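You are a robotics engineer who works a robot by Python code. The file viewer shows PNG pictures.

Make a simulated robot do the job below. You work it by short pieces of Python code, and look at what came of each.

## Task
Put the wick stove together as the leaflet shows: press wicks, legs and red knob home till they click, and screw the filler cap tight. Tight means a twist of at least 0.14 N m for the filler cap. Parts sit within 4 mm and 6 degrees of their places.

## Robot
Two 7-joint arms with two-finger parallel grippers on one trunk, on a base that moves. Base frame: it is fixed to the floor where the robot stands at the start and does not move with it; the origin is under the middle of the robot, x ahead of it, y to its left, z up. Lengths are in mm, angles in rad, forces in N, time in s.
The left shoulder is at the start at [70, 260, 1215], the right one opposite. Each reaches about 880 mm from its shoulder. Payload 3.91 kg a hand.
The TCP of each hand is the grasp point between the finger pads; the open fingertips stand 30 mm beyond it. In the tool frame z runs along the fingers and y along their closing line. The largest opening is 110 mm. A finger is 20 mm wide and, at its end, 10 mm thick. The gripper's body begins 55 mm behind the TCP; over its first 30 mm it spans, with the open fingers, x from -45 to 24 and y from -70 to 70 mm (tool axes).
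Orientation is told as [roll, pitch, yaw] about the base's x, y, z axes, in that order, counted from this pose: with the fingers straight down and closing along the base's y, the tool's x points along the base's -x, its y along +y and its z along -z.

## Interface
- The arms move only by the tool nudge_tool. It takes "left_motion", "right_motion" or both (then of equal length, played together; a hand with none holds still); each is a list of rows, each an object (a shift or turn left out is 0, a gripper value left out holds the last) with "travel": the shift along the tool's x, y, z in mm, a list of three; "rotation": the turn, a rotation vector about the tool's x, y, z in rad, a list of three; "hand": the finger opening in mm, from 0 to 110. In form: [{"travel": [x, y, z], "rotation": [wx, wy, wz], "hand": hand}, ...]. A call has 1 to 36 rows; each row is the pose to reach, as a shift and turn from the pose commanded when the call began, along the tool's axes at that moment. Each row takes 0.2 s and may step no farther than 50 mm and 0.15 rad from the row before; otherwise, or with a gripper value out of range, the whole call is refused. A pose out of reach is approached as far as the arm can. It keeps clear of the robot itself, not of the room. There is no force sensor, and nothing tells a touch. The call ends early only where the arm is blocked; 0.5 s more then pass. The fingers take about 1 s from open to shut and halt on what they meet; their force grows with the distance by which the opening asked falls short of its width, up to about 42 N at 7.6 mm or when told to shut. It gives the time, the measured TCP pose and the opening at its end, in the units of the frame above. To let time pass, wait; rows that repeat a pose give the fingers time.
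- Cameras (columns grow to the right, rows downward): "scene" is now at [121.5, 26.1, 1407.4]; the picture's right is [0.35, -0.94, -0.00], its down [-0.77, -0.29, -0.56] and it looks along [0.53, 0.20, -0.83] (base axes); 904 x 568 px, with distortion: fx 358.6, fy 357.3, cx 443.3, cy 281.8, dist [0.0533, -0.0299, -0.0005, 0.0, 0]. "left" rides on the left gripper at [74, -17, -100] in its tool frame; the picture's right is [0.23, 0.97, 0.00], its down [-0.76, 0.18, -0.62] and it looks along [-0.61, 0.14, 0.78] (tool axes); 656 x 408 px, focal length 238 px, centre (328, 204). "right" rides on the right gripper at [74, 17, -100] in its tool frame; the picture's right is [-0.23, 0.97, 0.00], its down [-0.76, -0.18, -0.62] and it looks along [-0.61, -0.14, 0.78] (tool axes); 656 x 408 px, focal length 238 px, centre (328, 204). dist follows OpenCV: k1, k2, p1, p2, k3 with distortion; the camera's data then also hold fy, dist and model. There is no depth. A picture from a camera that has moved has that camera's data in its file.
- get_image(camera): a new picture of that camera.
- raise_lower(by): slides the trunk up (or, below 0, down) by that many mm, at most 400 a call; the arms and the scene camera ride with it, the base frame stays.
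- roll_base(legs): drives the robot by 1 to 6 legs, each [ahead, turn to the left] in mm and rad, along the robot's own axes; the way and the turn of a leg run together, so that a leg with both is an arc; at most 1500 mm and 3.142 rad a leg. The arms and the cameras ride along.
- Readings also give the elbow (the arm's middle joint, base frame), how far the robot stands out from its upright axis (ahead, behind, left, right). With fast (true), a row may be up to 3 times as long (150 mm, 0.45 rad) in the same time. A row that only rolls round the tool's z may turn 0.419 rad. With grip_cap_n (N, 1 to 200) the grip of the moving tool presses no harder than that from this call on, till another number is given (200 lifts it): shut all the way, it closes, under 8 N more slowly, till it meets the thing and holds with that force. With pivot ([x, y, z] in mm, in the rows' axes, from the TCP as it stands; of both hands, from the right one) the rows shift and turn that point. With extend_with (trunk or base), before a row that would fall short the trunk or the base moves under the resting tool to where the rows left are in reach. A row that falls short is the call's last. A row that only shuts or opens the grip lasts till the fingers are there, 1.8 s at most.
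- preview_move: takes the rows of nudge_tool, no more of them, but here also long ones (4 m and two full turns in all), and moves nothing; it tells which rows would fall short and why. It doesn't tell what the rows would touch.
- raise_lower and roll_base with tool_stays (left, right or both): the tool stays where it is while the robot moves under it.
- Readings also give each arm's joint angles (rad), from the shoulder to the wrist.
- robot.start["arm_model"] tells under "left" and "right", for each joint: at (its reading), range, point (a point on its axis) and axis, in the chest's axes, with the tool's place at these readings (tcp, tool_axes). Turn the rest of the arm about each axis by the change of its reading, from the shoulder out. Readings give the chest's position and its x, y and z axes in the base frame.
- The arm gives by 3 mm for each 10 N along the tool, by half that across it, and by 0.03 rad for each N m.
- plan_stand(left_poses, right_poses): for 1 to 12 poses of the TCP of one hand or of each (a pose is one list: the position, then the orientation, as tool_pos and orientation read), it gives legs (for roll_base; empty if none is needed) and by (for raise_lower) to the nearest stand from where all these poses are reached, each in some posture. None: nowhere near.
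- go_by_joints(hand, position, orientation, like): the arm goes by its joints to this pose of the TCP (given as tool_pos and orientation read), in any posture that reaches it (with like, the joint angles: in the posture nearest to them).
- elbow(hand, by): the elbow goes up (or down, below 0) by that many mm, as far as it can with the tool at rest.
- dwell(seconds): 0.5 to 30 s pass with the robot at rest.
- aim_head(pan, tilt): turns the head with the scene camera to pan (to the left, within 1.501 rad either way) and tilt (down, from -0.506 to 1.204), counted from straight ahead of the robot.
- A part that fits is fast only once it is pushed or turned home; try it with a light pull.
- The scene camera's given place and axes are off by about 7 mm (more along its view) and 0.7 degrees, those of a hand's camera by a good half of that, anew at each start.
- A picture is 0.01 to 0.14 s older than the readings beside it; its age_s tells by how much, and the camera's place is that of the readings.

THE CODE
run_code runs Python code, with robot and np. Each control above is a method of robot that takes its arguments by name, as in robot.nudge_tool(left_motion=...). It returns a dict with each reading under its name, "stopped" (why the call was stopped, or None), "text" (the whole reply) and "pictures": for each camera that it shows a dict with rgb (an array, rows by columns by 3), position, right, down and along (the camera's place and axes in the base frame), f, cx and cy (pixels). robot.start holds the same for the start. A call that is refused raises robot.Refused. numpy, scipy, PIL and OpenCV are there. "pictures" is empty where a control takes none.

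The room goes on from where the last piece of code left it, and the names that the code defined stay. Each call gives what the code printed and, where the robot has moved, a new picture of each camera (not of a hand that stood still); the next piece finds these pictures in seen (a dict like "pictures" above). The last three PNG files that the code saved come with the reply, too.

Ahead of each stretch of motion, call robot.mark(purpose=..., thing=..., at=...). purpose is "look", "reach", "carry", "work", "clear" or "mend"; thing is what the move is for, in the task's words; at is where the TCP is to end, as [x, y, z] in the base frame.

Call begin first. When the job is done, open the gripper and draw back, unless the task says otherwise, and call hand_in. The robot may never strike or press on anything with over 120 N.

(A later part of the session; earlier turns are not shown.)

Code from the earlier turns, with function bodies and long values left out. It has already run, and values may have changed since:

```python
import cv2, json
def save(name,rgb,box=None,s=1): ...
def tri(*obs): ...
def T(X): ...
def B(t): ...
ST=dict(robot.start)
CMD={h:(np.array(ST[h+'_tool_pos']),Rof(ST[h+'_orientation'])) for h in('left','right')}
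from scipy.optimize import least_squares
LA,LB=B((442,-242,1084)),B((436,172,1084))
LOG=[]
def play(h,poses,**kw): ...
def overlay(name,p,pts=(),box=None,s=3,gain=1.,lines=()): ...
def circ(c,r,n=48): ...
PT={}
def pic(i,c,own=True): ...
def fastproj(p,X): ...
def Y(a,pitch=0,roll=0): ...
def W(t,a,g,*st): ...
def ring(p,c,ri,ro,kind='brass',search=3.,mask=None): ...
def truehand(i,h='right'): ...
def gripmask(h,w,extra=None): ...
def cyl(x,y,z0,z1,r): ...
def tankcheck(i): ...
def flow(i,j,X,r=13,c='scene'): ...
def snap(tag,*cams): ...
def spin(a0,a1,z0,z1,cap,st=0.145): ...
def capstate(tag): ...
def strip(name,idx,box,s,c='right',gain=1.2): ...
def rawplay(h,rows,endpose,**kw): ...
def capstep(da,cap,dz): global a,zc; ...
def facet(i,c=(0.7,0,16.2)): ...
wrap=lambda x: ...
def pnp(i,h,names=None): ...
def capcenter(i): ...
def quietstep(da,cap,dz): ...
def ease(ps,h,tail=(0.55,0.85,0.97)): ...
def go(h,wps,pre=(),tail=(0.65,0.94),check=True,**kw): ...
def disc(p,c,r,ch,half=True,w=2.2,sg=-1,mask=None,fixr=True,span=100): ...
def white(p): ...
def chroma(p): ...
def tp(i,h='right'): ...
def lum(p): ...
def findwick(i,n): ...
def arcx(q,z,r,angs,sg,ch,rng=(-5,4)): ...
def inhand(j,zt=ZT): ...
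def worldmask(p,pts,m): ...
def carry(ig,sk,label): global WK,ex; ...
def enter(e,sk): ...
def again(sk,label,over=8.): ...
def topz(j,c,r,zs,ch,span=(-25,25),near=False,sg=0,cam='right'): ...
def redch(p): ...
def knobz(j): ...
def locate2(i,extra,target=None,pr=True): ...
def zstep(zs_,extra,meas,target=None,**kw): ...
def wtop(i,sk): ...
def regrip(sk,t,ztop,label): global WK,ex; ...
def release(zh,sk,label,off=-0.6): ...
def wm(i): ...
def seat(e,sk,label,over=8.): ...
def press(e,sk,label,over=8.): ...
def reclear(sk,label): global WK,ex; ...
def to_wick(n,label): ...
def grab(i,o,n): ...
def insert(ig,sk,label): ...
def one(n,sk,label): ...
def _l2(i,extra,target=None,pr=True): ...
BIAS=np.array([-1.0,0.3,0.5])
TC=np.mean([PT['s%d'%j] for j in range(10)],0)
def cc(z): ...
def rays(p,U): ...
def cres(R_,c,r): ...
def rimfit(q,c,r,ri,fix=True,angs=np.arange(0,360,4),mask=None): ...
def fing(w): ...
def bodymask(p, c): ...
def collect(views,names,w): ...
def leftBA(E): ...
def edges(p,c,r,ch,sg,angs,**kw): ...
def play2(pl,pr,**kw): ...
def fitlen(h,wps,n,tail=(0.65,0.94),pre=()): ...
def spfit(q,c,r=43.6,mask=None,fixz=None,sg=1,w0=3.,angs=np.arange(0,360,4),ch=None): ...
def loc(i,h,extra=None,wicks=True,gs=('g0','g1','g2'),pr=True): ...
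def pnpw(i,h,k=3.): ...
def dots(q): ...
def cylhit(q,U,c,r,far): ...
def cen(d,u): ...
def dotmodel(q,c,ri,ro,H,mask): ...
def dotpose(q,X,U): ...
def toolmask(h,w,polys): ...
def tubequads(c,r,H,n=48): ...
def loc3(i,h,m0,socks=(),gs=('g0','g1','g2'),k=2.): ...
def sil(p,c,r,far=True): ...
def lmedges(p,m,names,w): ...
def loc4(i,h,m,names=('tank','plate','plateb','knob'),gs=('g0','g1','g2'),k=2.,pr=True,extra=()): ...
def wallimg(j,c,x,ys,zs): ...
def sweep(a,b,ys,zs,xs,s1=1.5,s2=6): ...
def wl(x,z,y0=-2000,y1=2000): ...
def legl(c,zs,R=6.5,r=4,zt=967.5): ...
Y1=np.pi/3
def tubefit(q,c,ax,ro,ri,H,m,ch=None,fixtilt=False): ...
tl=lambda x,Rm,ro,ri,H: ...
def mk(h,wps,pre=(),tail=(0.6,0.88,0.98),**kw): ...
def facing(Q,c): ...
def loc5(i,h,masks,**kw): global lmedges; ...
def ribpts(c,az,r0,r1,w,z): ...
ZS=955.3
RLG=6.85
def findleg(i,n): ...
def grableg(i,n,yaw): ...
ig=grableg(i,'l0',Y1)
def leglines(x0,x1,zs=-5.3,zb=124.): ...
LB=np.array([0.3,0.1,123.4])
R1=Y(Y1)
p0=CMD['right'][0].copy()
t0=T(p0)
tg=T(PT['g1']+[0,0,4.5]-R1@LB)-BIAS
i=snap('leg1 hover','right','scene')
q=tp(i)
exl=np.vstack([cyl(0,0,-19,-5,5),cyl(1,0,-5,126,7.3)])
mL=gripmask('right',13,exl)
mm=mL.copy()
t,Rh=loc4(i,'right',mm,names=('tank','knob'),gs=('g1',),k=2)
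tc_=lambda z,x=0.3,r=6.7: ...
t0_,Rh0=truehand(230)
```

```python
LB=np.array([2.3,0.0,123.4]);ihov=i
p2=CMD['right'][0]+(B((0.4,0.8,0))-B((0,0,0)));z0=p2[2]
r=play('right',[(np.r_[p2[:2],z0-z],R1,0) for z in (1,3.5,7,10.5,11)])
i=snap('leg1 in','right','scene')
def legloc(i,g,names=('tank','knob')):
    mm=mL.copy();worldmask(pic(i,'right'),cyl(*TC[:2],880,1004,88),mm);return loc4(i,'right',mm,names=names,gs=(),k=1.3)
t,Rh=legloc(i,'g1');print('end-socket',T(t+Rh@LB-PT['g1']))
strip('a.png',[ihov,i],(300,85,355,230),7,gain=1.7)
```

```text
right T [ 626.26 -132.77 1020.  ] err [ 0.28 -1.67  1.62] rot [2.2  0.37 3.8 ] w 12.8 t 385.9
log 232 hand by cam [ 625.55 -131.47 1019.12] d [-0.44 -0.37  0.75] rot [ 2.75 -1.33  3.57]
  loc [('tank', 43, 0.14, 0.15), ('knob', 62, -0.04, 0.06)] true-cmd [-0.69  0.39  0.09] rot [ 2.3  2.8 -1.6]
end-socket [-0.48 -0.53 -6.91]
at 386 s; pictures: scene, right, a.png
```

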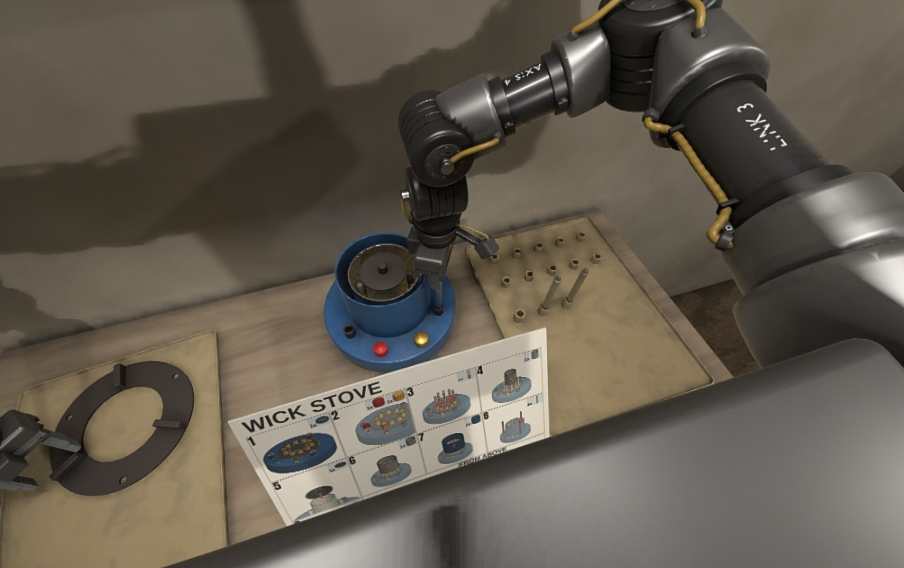

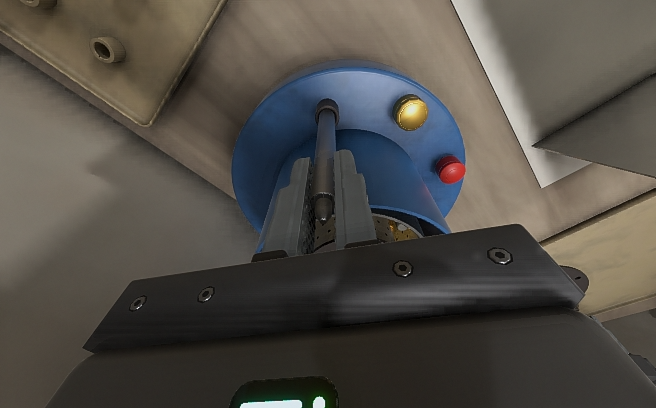

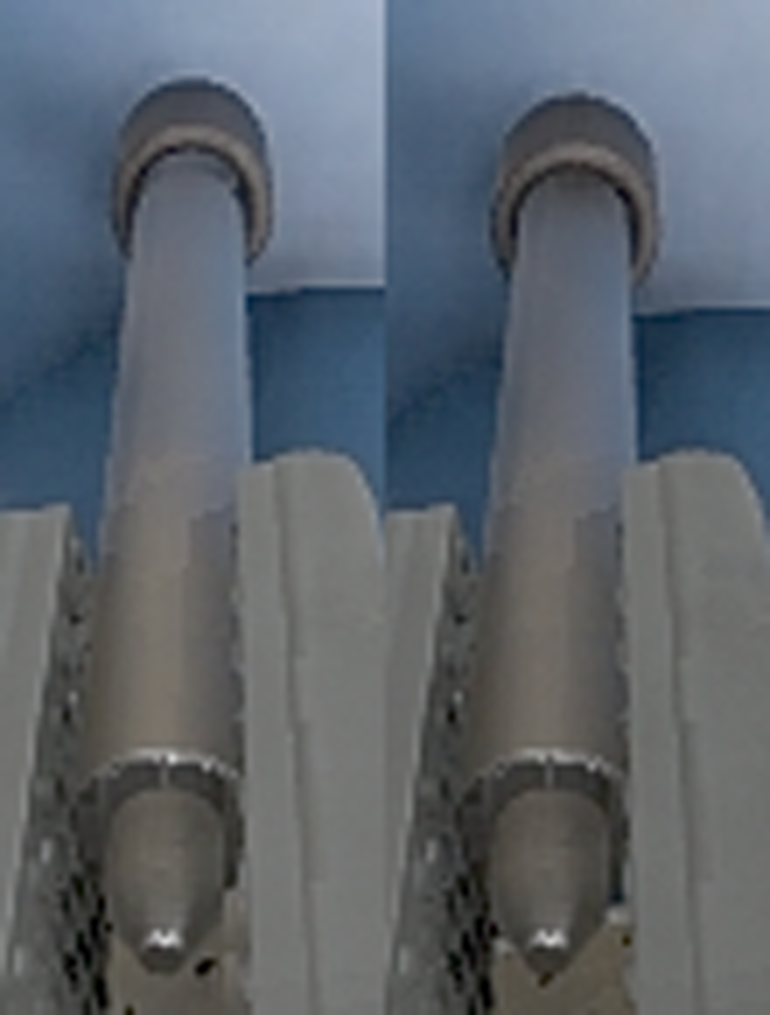

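```python
def shoulder(i):
    q=tp(i);return arcx(q,-5.8,6.85,np.arange(-50,51,4),-1,lum(q),rng=(-4,4))
p2=CMD['right'][0]+(B((-0.2,0.1,0))-B((0,0,0)));zs=880.3+123.4
robot.mark(purpose='work',thing='leg 1 (press home)',at=[float(p2[0]),float(p2[1]),zs])
r=play('right',[(np.r_[p2[:2],zs+z],R1,0) for z in (8,2,-3,-7.5,-10,-10.3,-7,-3.5,-2.5)])
i=snap('leg1 press','right');t,Rh=legloc(i,'g1');zh=t[2];print('end-socket',T(t+Rh@LB-PT['g1']),'hand',T(t),'shoulder',shoulder(i-1),shoulder(i));ip=i
robot.mark(purpose='work',thing='leg 1 (light pull to check)',at=[float(p2[0]),float(p2[1]),float(zh)])
r=play('right',[(np.r_[p2[:2],zh+z],R1,0) for z in (-.8,0.,0.2)])
i=snap('leg1 pull','right');t,Rh=legloc(i,'g1');print('hand',T(t),'shoulder',shoulder(i))
strip('a.png',[ip-1,ip,i],(300,85,355,230),7,gain=1.7)
```

```text
right T [ 624.57 -129.41 1003.5 ] err [-1.22  1.59  2.3 ] rot [ 0.66 -1.25  3.8 ] w 12.8 t 388.0
log 233 hand by cam [ 625.34 -130.12 1004.01] d [-0.45  0.88  2.81] rot [-0.39 -0.53  3.55]
  loc [('tank', 44, 0.15, 0.17), ('knob', 62, -0.07, 0.1)] true-cmd [-0.62  1.35  1.88] rot [-4.2  3.7 -2.2]
end-socket [ -0.9   -0.24 -22.28] hand [ 625.16 -129.65 1003.08] shoulder (-2.32, 0.18) (1.82, 0.19)
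right T [ 624.67 -129.43 1003.5 ] err [-1.12  1.57  0.22] rot [ 0.66 -1.25  3.8 ] w 12.8 t 388.8
log 234 hand by cam [ 625.37 -130.1  1003.99] d [-0.42  0.9   0.71] rot [-0.09  0.04  3.73]
  loc [('tank', 44, 0.13, 0.13), ('knob', 62, -0.07, 0.07)] true-cmd [-0.56  1.27 -0.09] rot [-3.2  4.3 -2.2]
hand [ 625.23 -129.73 1003.2 ] shoulder (1.89, 0.19)
at 389 s; pictures: scene, right, a.png
```

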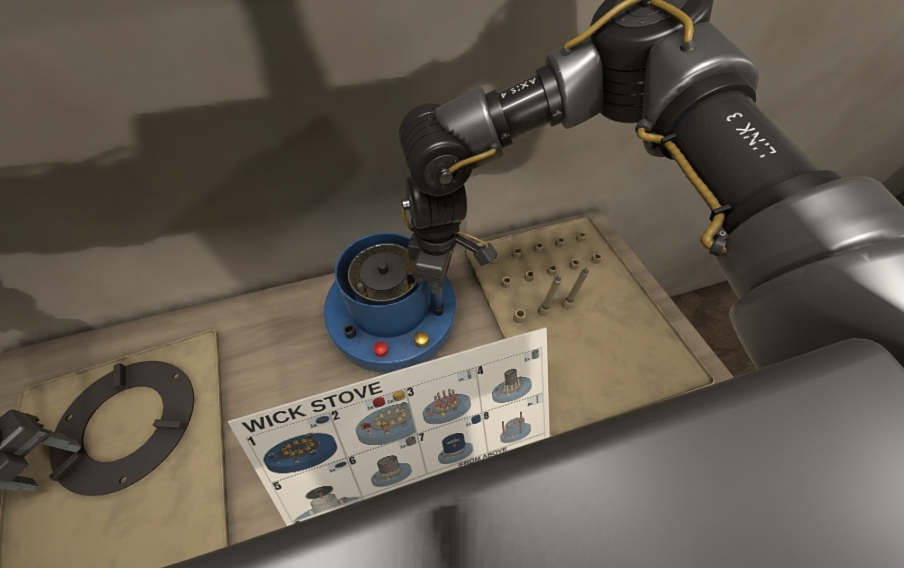

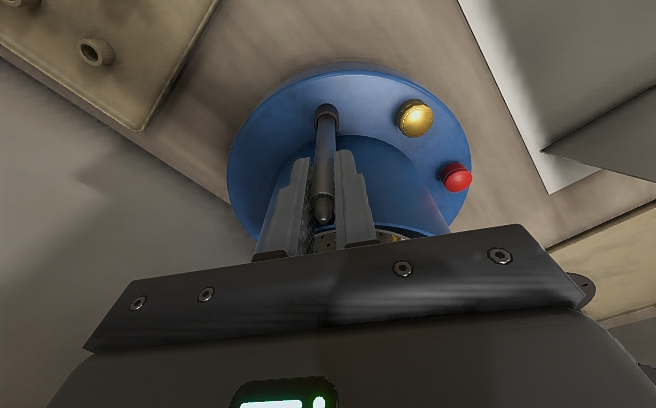

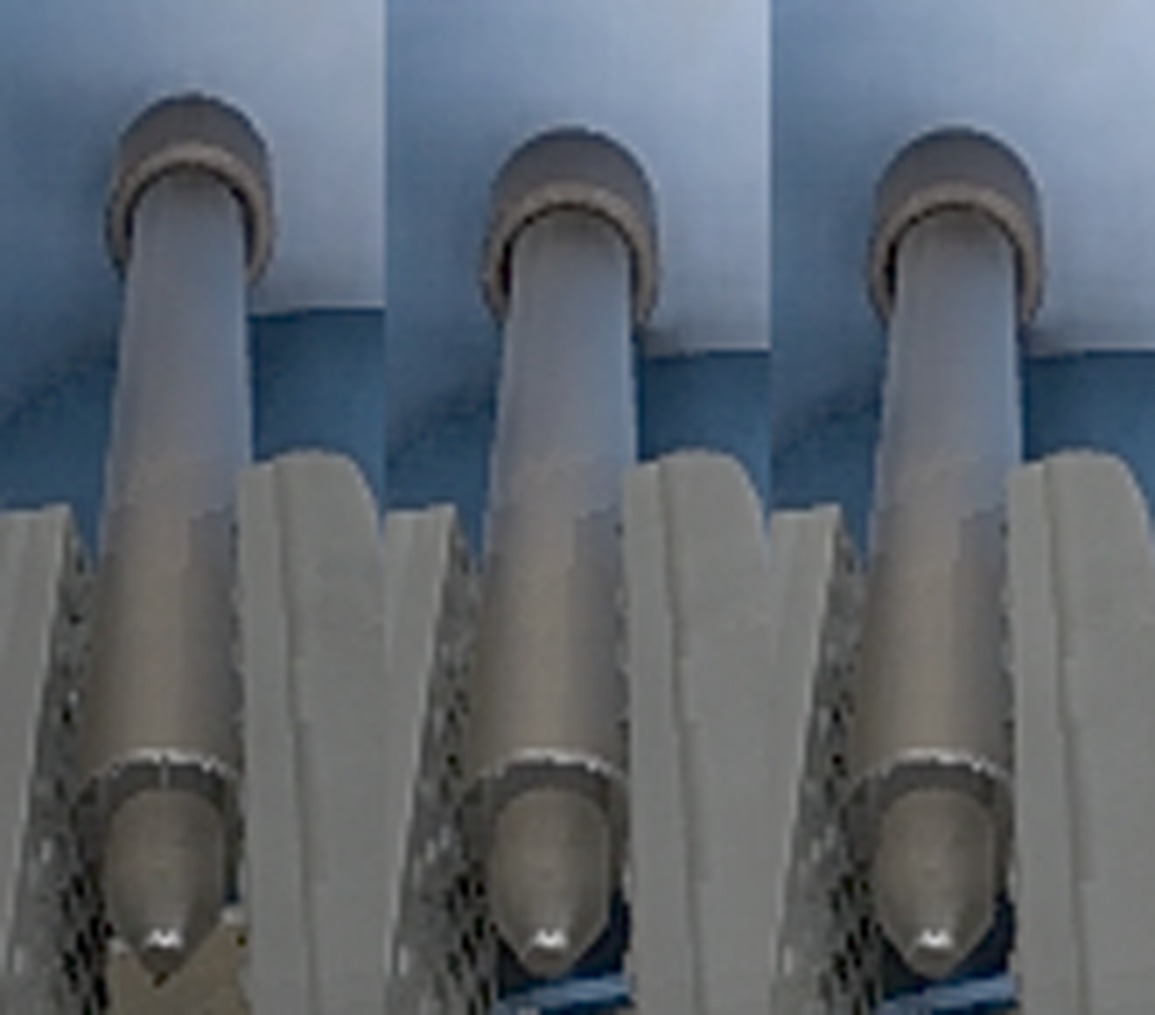

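```python
robot.mark(purpose='clear',thing='leg 1',at=[float(p2[0]),float(p2[1]),1062.])
r=play('right',[(np.r_[p2[:2],zh-1.2],R1,0),(np.r_[p2[:2],zh-1.2],R1,22)])
i=snap('leg1 released','right','scene');t,Rh=legloc(i,'g1');print('hand',T(t))
def trackpt(ia,ib,u,r=9):
    g=lambda j:cv2.GaussianBlur(LOG[j]['pics']['right']['rgb'].mean(2).astype(np.float32),(0,0),.6).clip(0,255).astype(np.uint8)
    q_,st,e=cv2.calcOpticalFlowPyrLK(g(ia),g(ib),np.float32(u)[None,None],None,winSize=(r,r),maxLevel=1,criteria=(3,50,1e-4));return q_[0,0]
def shz(i,g):
    p=pic(i,'right');return topz(i,PT[g],6.85,np.arange(1003,1016,.05),lum,near=True,span=(-40,40),sg=1)
print(shz(ip,'g1'),shz(i-1,'g1'),shz(i,'g1'))
overlay('a.png',pic(i,'right'),lines=[circ(np.r_[PT['g1'][:2],z],r_) for z,r_ in((1009.5,7),(1023.2,1.3),(902,8.3),(902,11))],box=(295,85,360,235),s=8,gain=1.7)
overlay('b.png',pic(ip,'right'),lines=[circ(np.r_[PT['g1'][:2],z],r_) for z,r_ in((1009.5,7),(1023.2,1.3),(902,8.3),(902,11))],box=(295,85,360,235),s=8,gain=1.7)
```

```text
right T [ 625.55 -130.04 1001.5 ] err [-0.23  0.96 -0.38] rot [ 0.66 -1.25  3.8 ] w 22.1 t 389.7
log 235 hand by cam [ 625.25 -130.54 1002.62] d [-0.54  0.47  0.73] rot [0.34 0.04 3.92]
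  loc [('tank', 44, 0.15, 0.16), ('knob', 62, -0.06, 0.1)] true-cmd [-0.46  1.18 -0.13] rot [-1.6  4.  -3.4]
hand [ 625.33 -129.82 1001.76]
(1011.39, 0.73) (1011.51, 0.73) (1010.71, 0.58)
at 390 s; pictures: scene, right, a.png, b.png
```

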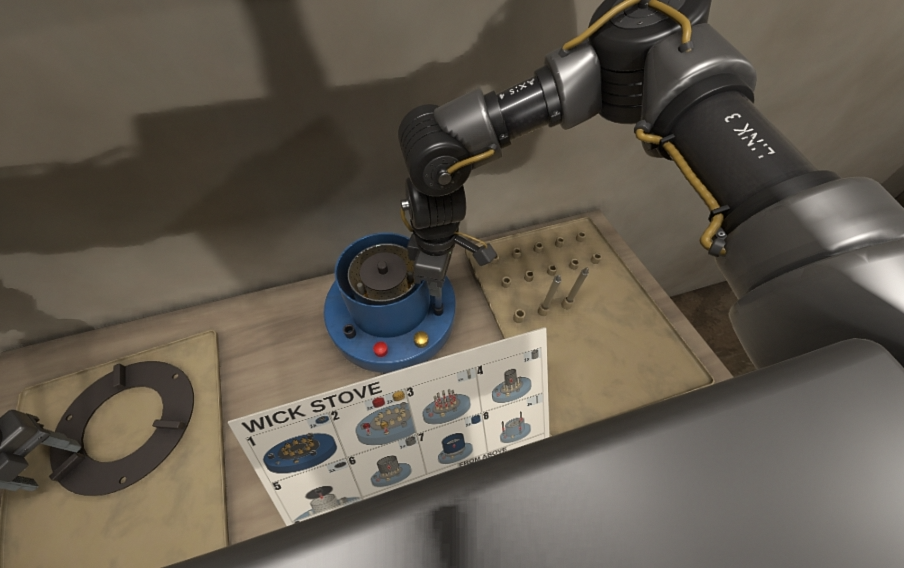

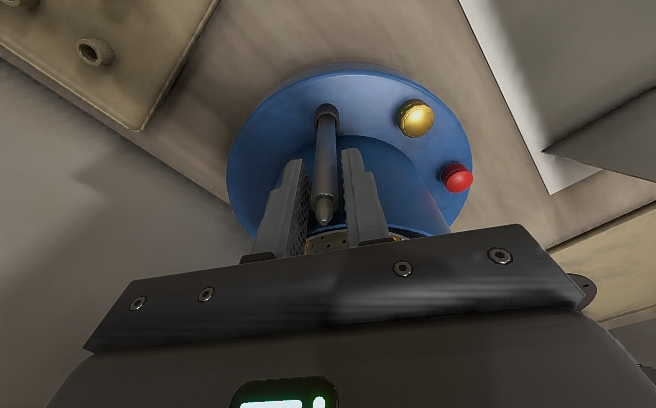

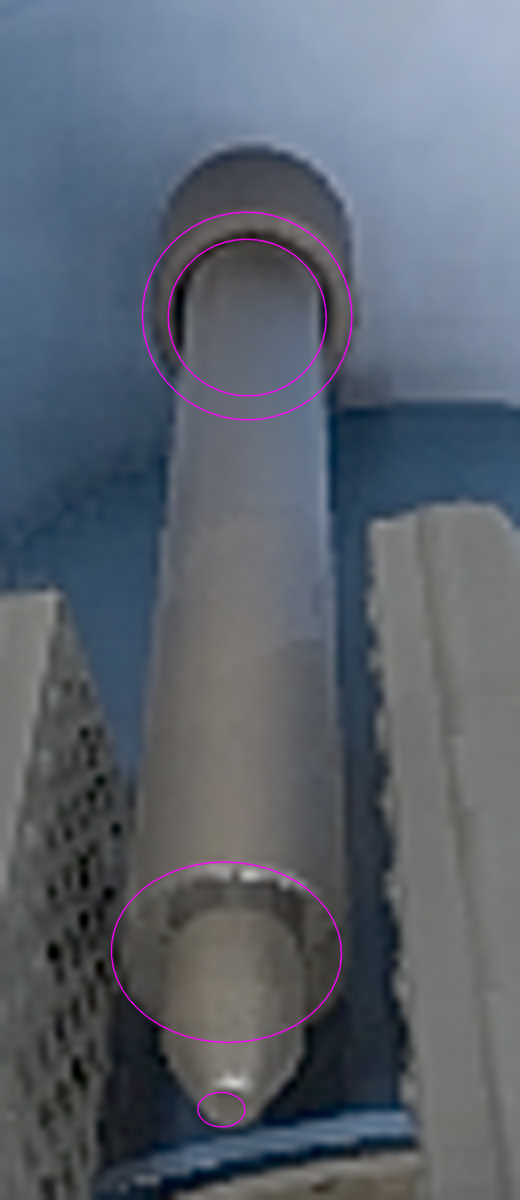

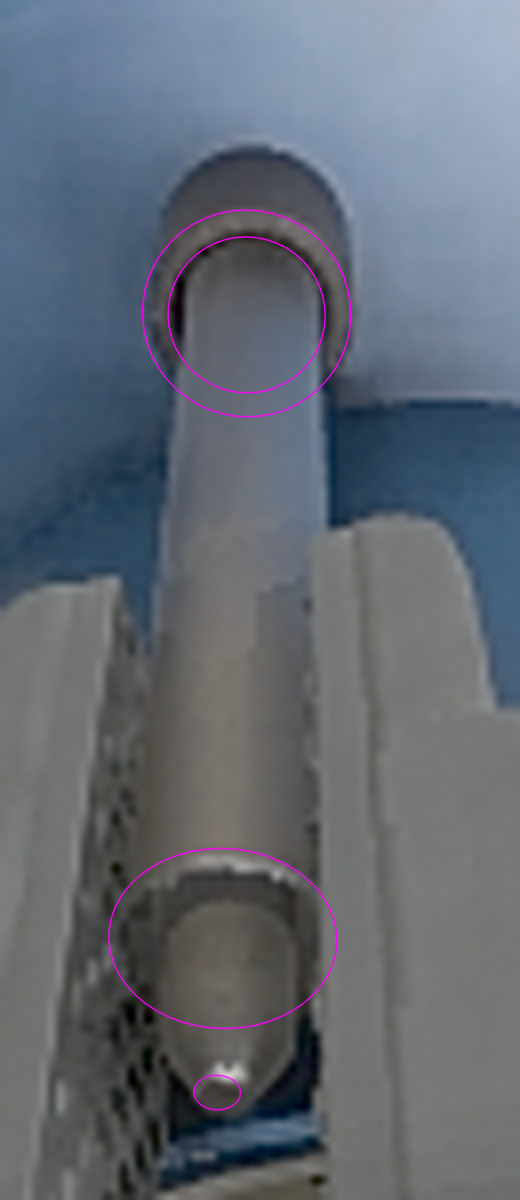

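```python
t0=T(CMD['right'][0]);L1=T(PT['l1']);Y2=0.62
robot.mark(purpose='reach',thing='leg 2',at=[float(x) for x in B((L1[0],L1[1],950))])
r=go('right',[W((t0[0]-1,t0[1]-10,1066),Y1,24),W((610,-220,1058),.9,27),W((L1[0]+5,L1[1]+20,1022),Y2+.03,28),W((L1[0]+2,L1[1],1008),Y2,28)],pre=[(B((t0[0],t0[1],t0[2]+z)),R1,22) for z in (14,38,56)],step=45)
i=snap('leg2 hover','right','scene');print(ST['right_joint angles'])
ZS=957.
for j in (229,i):
    for n in ('l0','l1') if j==229 else ('l1','l2'):
        o=findleg(j,n);print(j,n,T(o[0]),o[1:])
overlay('a.png',pic(i,'right'),lines=legl(findleg(i,'l1')[0],957,7,4.3,970.7),box=(280,60,380,180),s=8,gain=1.5)
```

```text
right T [ 588.12 -366.66 1007.7 ] err [ 0.02 -0.65 -0.3 ] rot [3.4  2.33 4.  ] w 28.0 t 392.3
log 236 hand by cam [ 586.39 -366.06 1008.55] d [-1.71 -0.05  0.55] rot [ 5.05 -0.01  7.23]
[1.74, 0.871, -2.107, 2.023, -1.154, -0.072, 2.051]
229 l0 [ 585.85 -306.78  957.  ] (42, np.float64(0.2130889248382699))
229 l1 [ 586.56 -367.15  957.  ] (45, np.float64(0.2696592283229142))
236 l1 [ 585.71 -367.    957.  ] (44, np.float64(0.36215923419333373))
236 l2 [ 586.79 -426.77  957.  ] (42, np.float64(0.3164382425693293))
at 392 s; pictures: scene, right, a.png
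```

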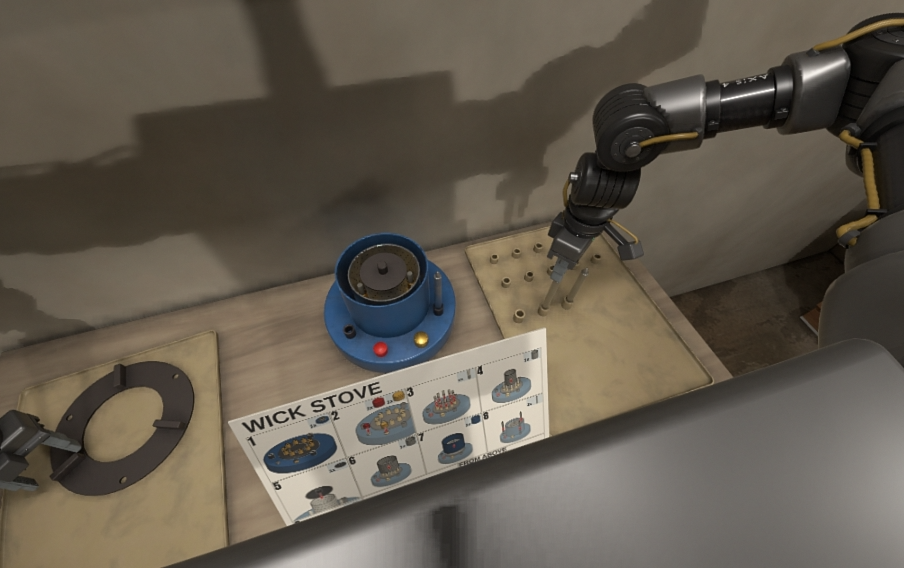

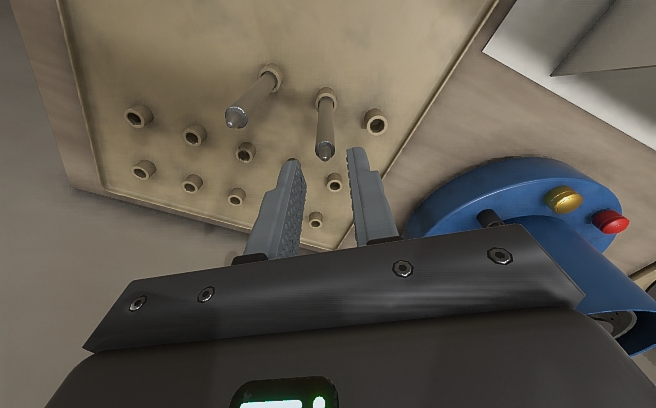

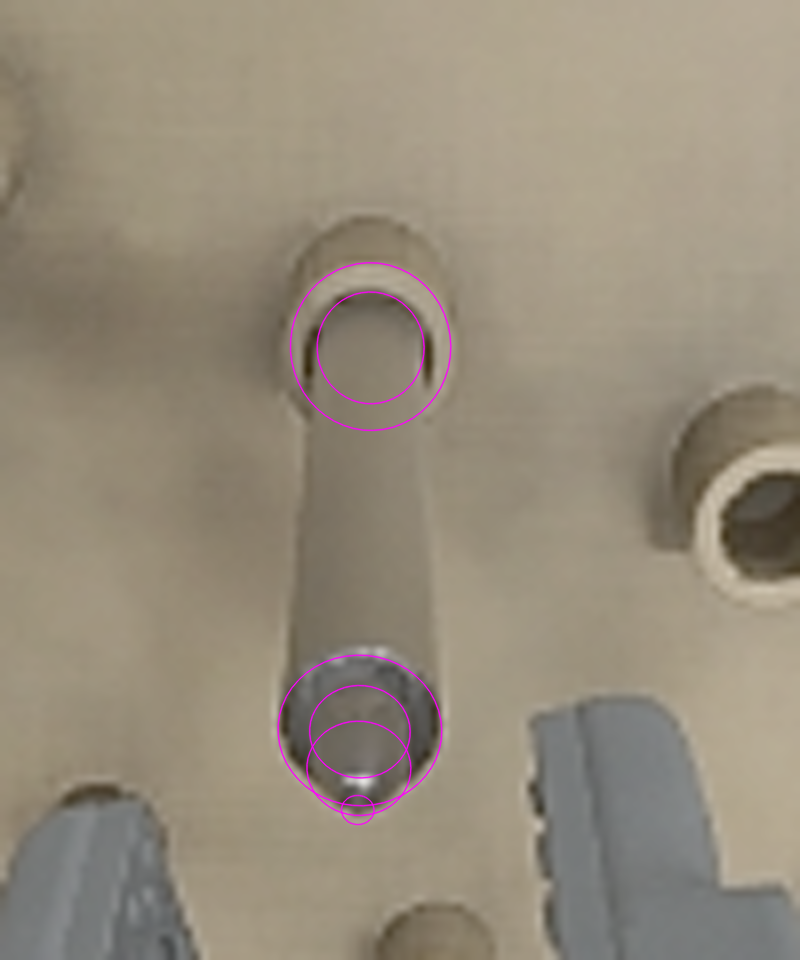

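```python
robot.mark(purpose='reach',thing='leg 2',at=[float(x) for x in np.r_[PT['l1'][:2],950]])
ig2=grableg(i,'l1',Y2);R2=Y(Y2);p0=CMD['right'][0].copy();t0=T(p0)
robot.mark(purpose='carry',thing='leg 2',at=[float(x) for x in np.r_[PT['g0'][:2],1003.5]])
r=play('right',[(p0+[0,0,z],R2,0) for z in (8,24,35,38)])
i=snap('leg2 lifted','right','scene');il2=i
strip('a.png',[230,ig2,i,231],(305,95,350,145),8,gain=1.3)
strip('b.png',[230,ig2,i,231],(300,180,345,230),8,gain=1.5)
```

```text
leg [ 585.71 -367.    957.  ] (44, np.float64(0.36215923419333373)) in tool [ 1.26 -0.58 51.54]
right T [ 587.19 -366.24  950.  ] err [-0.37  0.52  0.5 ] rot [ 2.16 -0.58  2.  ] w 12.9 t 394.1
log 237 hand by cam [ 587.07 -366.63  951.37] d [-0.49  0.13  1.87] rot [ 0.17 -0.98  3.09]
right T [ 588.08 -366.85  986.8 ] err [ 0.52 -0.09 -0.7 ] rot [0.66 0.75 2.  ] w 12.8 t 395.2
log 238 hand by cam [ 586.84 -367.72  988.02] d [-0.72 -0.96  0.52] rot [ 0.53 -0.03  2.62]
at 395 s; pictures: scene, right, a.png, b.png
```

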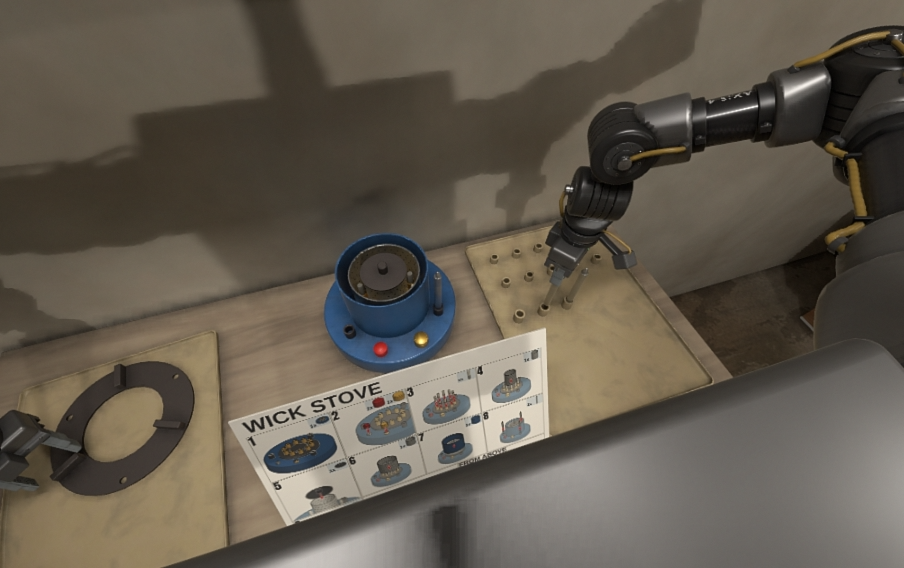

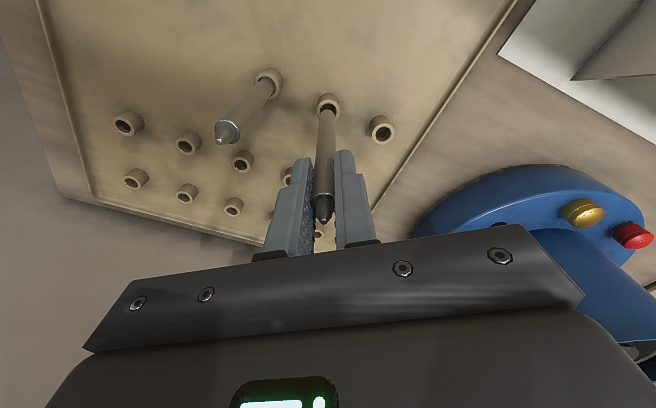

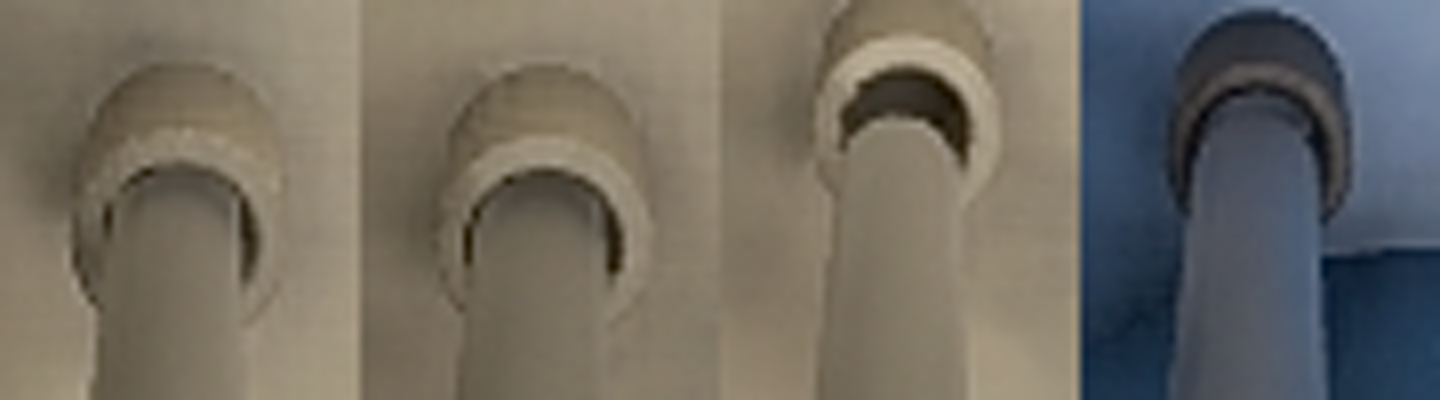

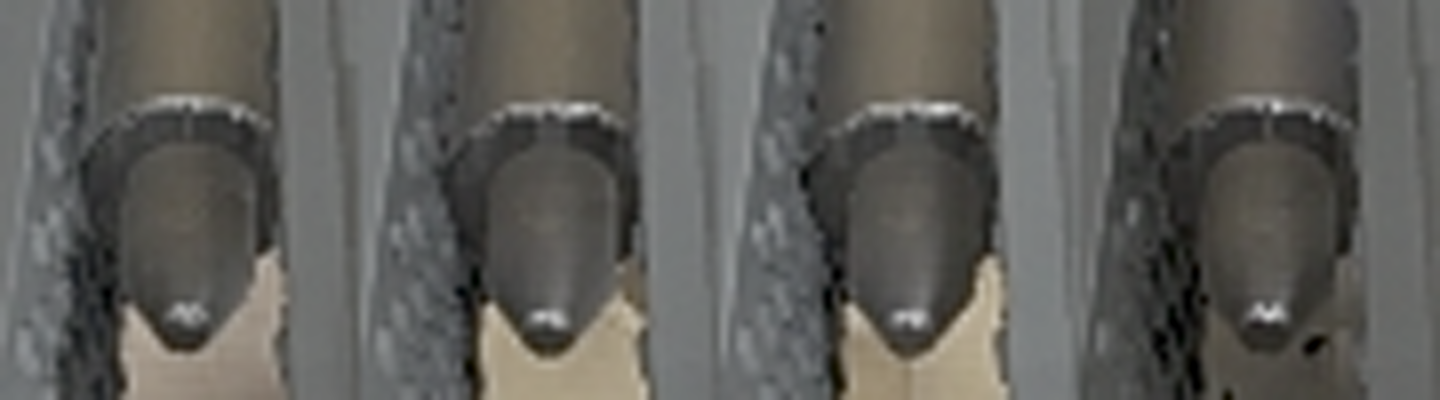

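```python
def ringtool(j,z,r,x0=1.,sg=1,angs=np.arange(-100,101,5),ch=lum):
    q=tp(j);c=np.array([x0,0,z]);L_=ch(q)
    for it in range(3):
        E_=edges(q,c,r,L_,sg,angs,w=2. if it==0 else .9,thr=.05);R_=rays(q,E_)
        s=least_squares(lambda x:np.r_[cres(R_,np.r_[x[:2],z],x[2]),(x[2]-r)*.5],np.r_[c[:2],r],loss='cauchy',f_scale=.15);c=np.r_[s.x[:2],z]
    return s.x.round(2),len(E_)
print('seated socket',ringtool(233,101.5,8.3),ringtool(234,101.5,8.3),'released',ringtool(235,100.1,8.3))
print('in',ringtool(232,116.7,8.3),'hover',ringtool(231,127.5,8.3))
for zh_ in (103.5,107.):
    print('holder z',zh_,ringtool(230,zh_,8.5),ringtool(ig2,zh_,8.5))
print('holder lifted',ringtool(il2,107+37.5,8.5),ringtool(il2,103.5+37.5,8.5))
print('end',ringtool(il2,123.4,6.7,sg=-1,angs=np.arange(-70,71,5)))
for j in(230,231,233,ig2,il2): print(j,ringtool(j,-7.3,6.4,sg=1,angs=np.arange(-55,56,5)))
# holder height from two views of the empty holder
h1=ring(pic(236,'right'),np.r_[PT['l0'][:2],843],8.5,11.5,'lum',3);print(h1)
def holder(j,c):
    p=pic(j,'right');L_=lum(p)
    for it in range(3):
        E_=edges(p,c,8.5,L_,1,np.arange(0,360,8),w=3 if it==0 else 1,thr=.1);R_=rays(p,E_);s=least_squares(lambda x:cres(R_,np.r_[x[:2],c[2]],x[2]),np.r_[c[:2],8.5],loss='cauchy',f_scale=.2);c=np.r_[s.x[:2],c[2]]
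    return (p,fastproj(p,c[None])[0]),s.x[2]
o1,o2,o3=[holder(j,np.r_[PT['l0'][:2],843.]) for j in(236,ig2,il2)];X,res=tri(o1[0],o2[0],o3[0]);print(T(X),res,o1[1],o2[1])
```

```text
seated socket (array([ 1.91, -0.08,  8.6 ]), 41) (array([ 1.97, -0.  ,  8.56]), 41) released (array([2.36, 0.26, 8.51]), 41)
in (array([2.02, 0.37, 8.46]), 38) hover (array([1.27, 0.17, 8.51]), 39)
holder z 103.5 (array([0.22, 0.36, 8.41]), 36) (array([-0.8 ,  0.54,  8.66]), 41)
holder z 107.0 (array([-1.  ,  0.03,  8.54]), 36) (array([-2.07,  0.21,  8.81]), 41)
holder lifted (array([-0.51,  0.29,  8.15]), 41) (array([-0.4 ,  0.54,  8.16]), 40)
end (array([0.64, 0.23, 6.62]), 27)
230 (array([ 1.62, -0.47,  6.85]), 23)
231 (array([ 1.77, -0.33,  6.67]), 23)
233 (array([ 1.69, -0.35,  6.73]), 23)
237 (array([0.82, 0.01, 7.23]), 23)
238 (array([ 0.65, -0.1 ,  7.22]), 22)
(array([ 639.78, -166.3 ,  843.  ]), np.float64(8.169329522467685), np.float64(11.485750654710298), 80, np.float64(0.06260353104614413))
[ 581.26 -311.26  862.6 ] [0.3, 0.3, 0.2] 8.135554431256683 8.138899178523491
at 395 s; pictures: none, as the robot has not moved
```

```python
ln=lambda x,z:np.array([B((x,y,z)) for y in np.linspace(-400,250,30)])
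overlay('a.png',pic(222,'right'),lines=[ln(x,823) for x in(840,850,860)],box=(40,0,300,280),s=4,gain=1.8)
overlay('b.png',pic(231,'right'),lines=[ln(x,823) for x in(840,850,860)],box=(0,60,280,280),s=4,gain=1.8)
j=223;t_,R_=truehand(j)
overlay('c.png',pic(j,'scene'),lines=[circ(t_+[0,0,z],r_) for z,r_ in((135,45),(190,45),(190,60))]+[np.array([t_,t_+[0,0,190]])],box=(490,70,690,300),s=5,gain=1.8)
```

```text
at 395 s; pictures: a.png, b.png, c.png
```

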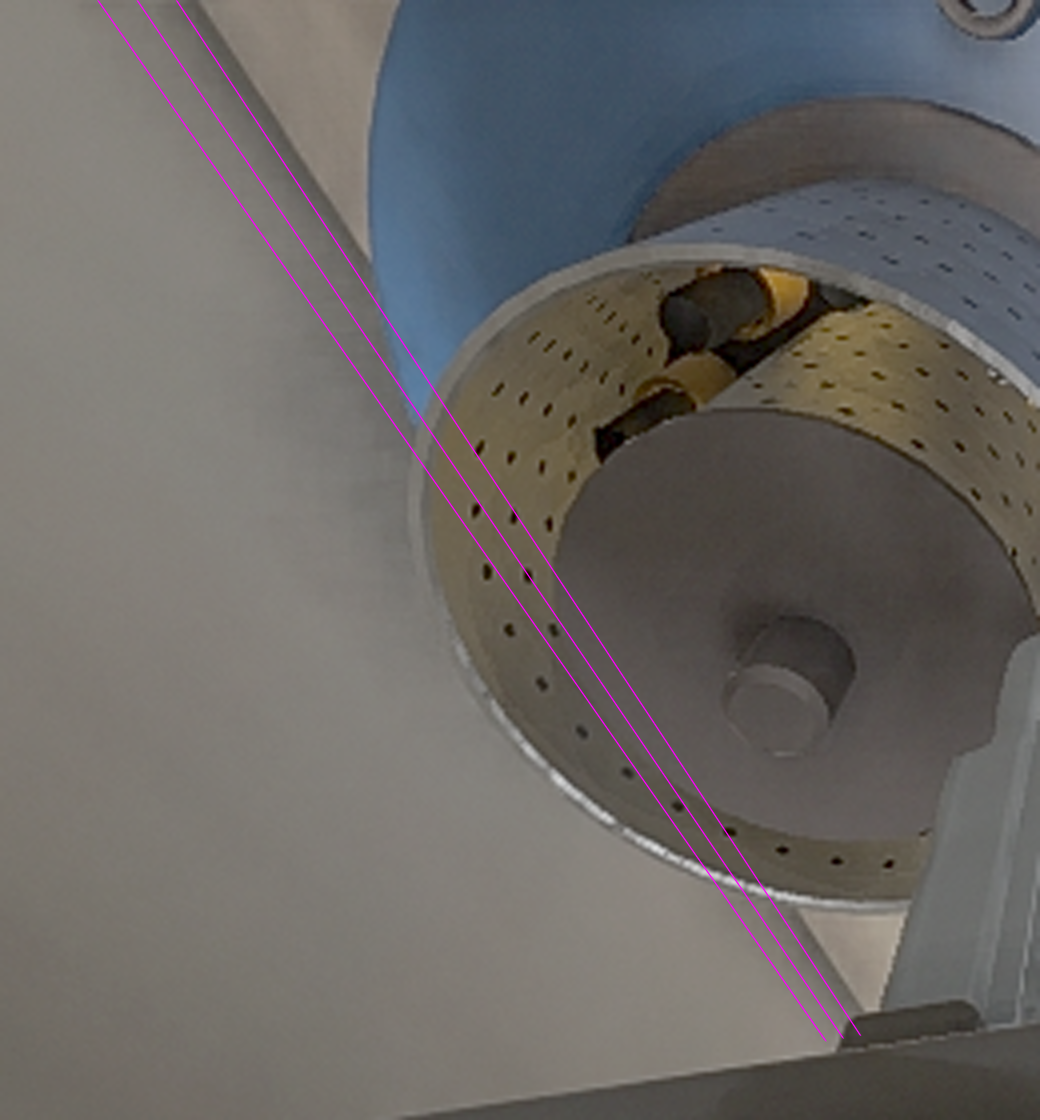

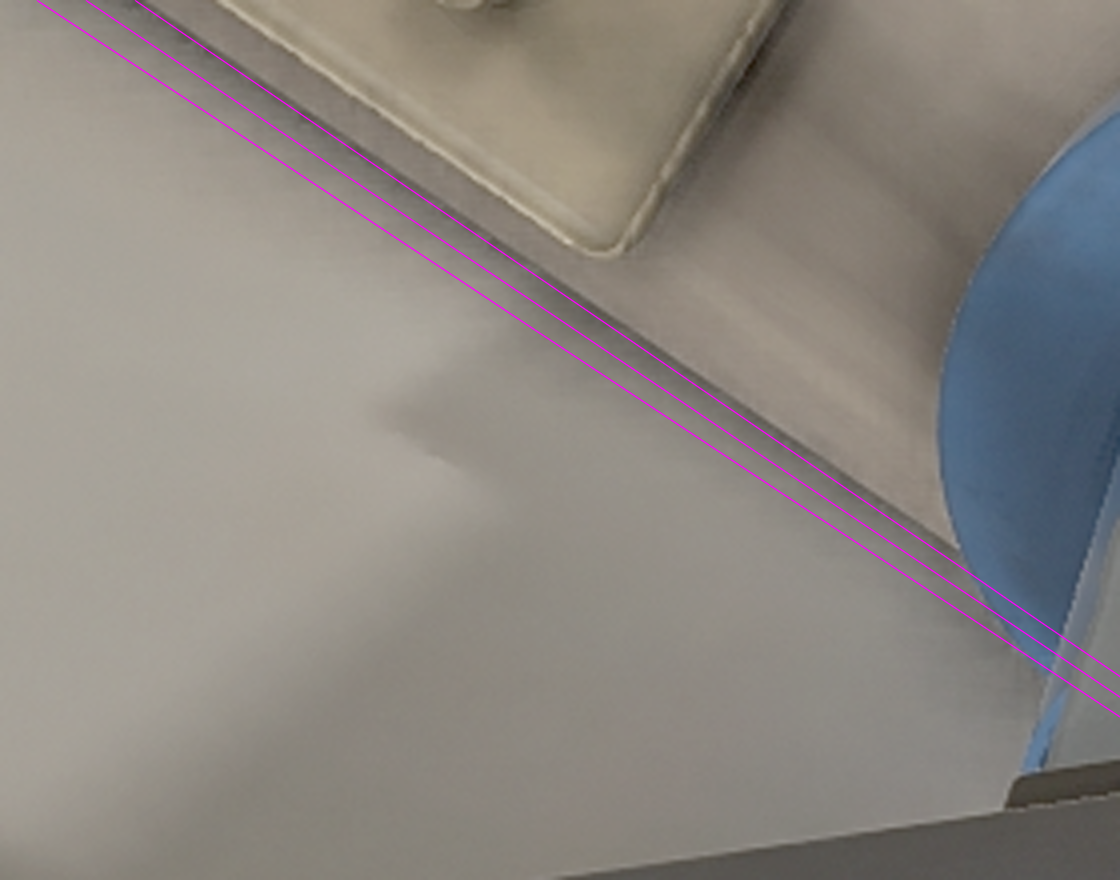

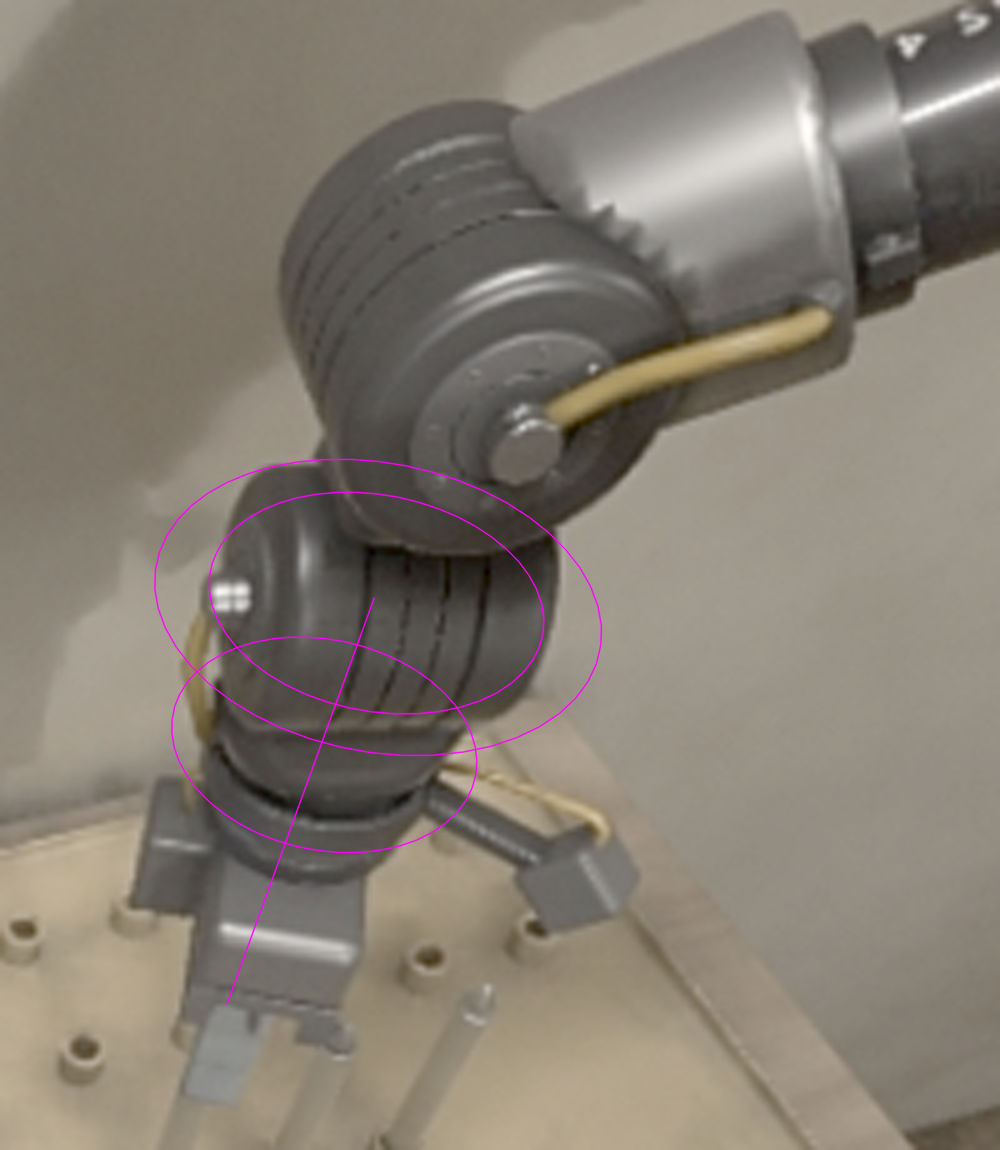

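```python
print(LA,LB)
i=snap('pre carry leg2','scene','right')
from PIL import Image
Image.fromarray(LOG[i]['pics']['scene']['rgb']).resize((1808,1136),Image.LANCZOS).save('/tmp/a.png')
Image.fromarray(LOG[i]['pics']['right']['rgb']).resize((1312,816),Image.LANCZOS).save('/tmp/b.png')
for g in('g0','g1','g2'): print(g,T(PT[g]))
print({k:v for k,v in ST.items() if k not in('text','pictures')})
```

```text
[ 484.85 -137.29 1084.  ] [  2.3   0.  123.4]
log 239 hand by cam [ 586.84 -367.72  988.02] d [-0.72 -0.96  0.52] rot [ 0.53 -0.03  2.62]
g0 [782.88 -40.4  901.96]
g1 [ 624.35 -131.81  901.98]
g2 [624.51  51.23 901.99]
{'stopped': None, 'clock': 395.2, 'left_tool_pos': [395.0, 666.8, 891.7], 'left_orientation': [0.0, 0.003, -2.233], 'left_grip_width': 63.6, 'left_joint angles': [1.422, 1.25, -2.108, 1.557, -0.888, -0.04, -0.583], 'left_elbow': [213.0, 657.4, 1305.4], 'right_tool_pos': [655.1, -226.4, 986.8], 'right_orientation': [0.001, 0.0, 0.847], 'right_grip_width': 12.8, 'right_joint angles': [1.684, 0.862, -2.112, 1.99, -1.122, -0.112, 2.028], 'right_elbow': [590.0, -427.7, 1357.2], 'trunk travel left (down, up)': [-850.0, 90.0], 'robot x, y, heading': [142.7, 14.9, 0.228], 'stands out': [510.0, 284.0, 678.0, 610.0], 'chest position': [143.7, 16.0, 1343.0], 'chest axes': [[0.9748, 0.223, -0.0002], [-0.223, 0.9748, -0.0001], [0.0002, 0.0001, 1.0]], 'head pan, tilt': [-0.298, 0.97], 'arm_model': {'left': {'at': [2.3623, 0.37821, -1.4399, 2.41484, -1.19503, 0.77859, -2.46702], 'range': [[-1.15192, 2.96706], [-0.40143, 2.56563], [-2.56563, 2.56563], [0.03491, 2.51327], [-1.46608, 1.46608], [-2.00713, 2.00713], [-3.00197, 3.00197]], 'point': [[69.9, 188.0, 0.1], [69.9, 260.3, 0.0], [144.0, 302.3, 75.1], [322.1, 371.5, 261.2], [251.4, 151.7, 222.6], [293.9, 117.6, 167.4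], [293.9, 117.6, 112.4]], 'axis': [[0.0, -1.0, 0.0002], [-0.7115, 0.0001, 0.7027], [-0.653, -0.3693, -0.6612], [0.7393, -0.1214, -0.6624], [-0.5567, 0.4432, -0.7026], [0.6237, 0.7816, -0.0011], [0.0004, 0.0011, 1.0]], 'slides': [False, False, False, False, False, False, False], 'tcp': [293.9, 117.4, -22.6], 'tool_axes': [[-1.0, -0.001, 0.0004], [-0.001, 1.0, -0.0011], [-0.0004, -0.0011, -1.0]]}, 'right': {'at': [-0.11397, 2.25339, -0.10873, 2.07363, -1.00915, 0.47141, 2.21325], 'range': [[-1.15192, 2.96706], [-0.40143, 2.56563], [-2.56563, 2.56563], [0.03491, 2.51327], [-1.46608, 1.46608], [-2.00713, 2.00713], [-3.00197, 3.00197]], 'point': [[69.9, -187.6, 0.1], [69.9, -260.0, 0.1], [78.0, -348.0, 71.3], [127.3, -555.7, 231.2], [334.8, -504.9, 135.3], [355.9, -533.1, 66.2], [355.9, -533.1, 11.2]], 'axis': [[0.0, -1.0, 0.0002], [-0.9935, 0.0, 0.1136], [0.0717, -0.7758, 0.6269], [0.1954, 0.6272, 0.7539], [0.5341, -0.7128, 0.4546], [0.8002, 0.5997, 0.0001], [0.0004, -0.0004, -1.0]], 'slides': [False, False, False, False, False, False, False], 'tcp': [356.0, -533.2, -123.8], 'tool_axes': [[-1.0, -0.0007, -0.0004], [-0.0007, 1.0, -0.0004], [0.0004, -0.0004, -1.0]]}}, "left joints allow a turn about the tool's z of": [2.443, -3.665], "right joints allow a turn about the tool's z of": [0.873, -5.061], 'taken': ''}
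at 395 s; pictures: a.png, b.png
```

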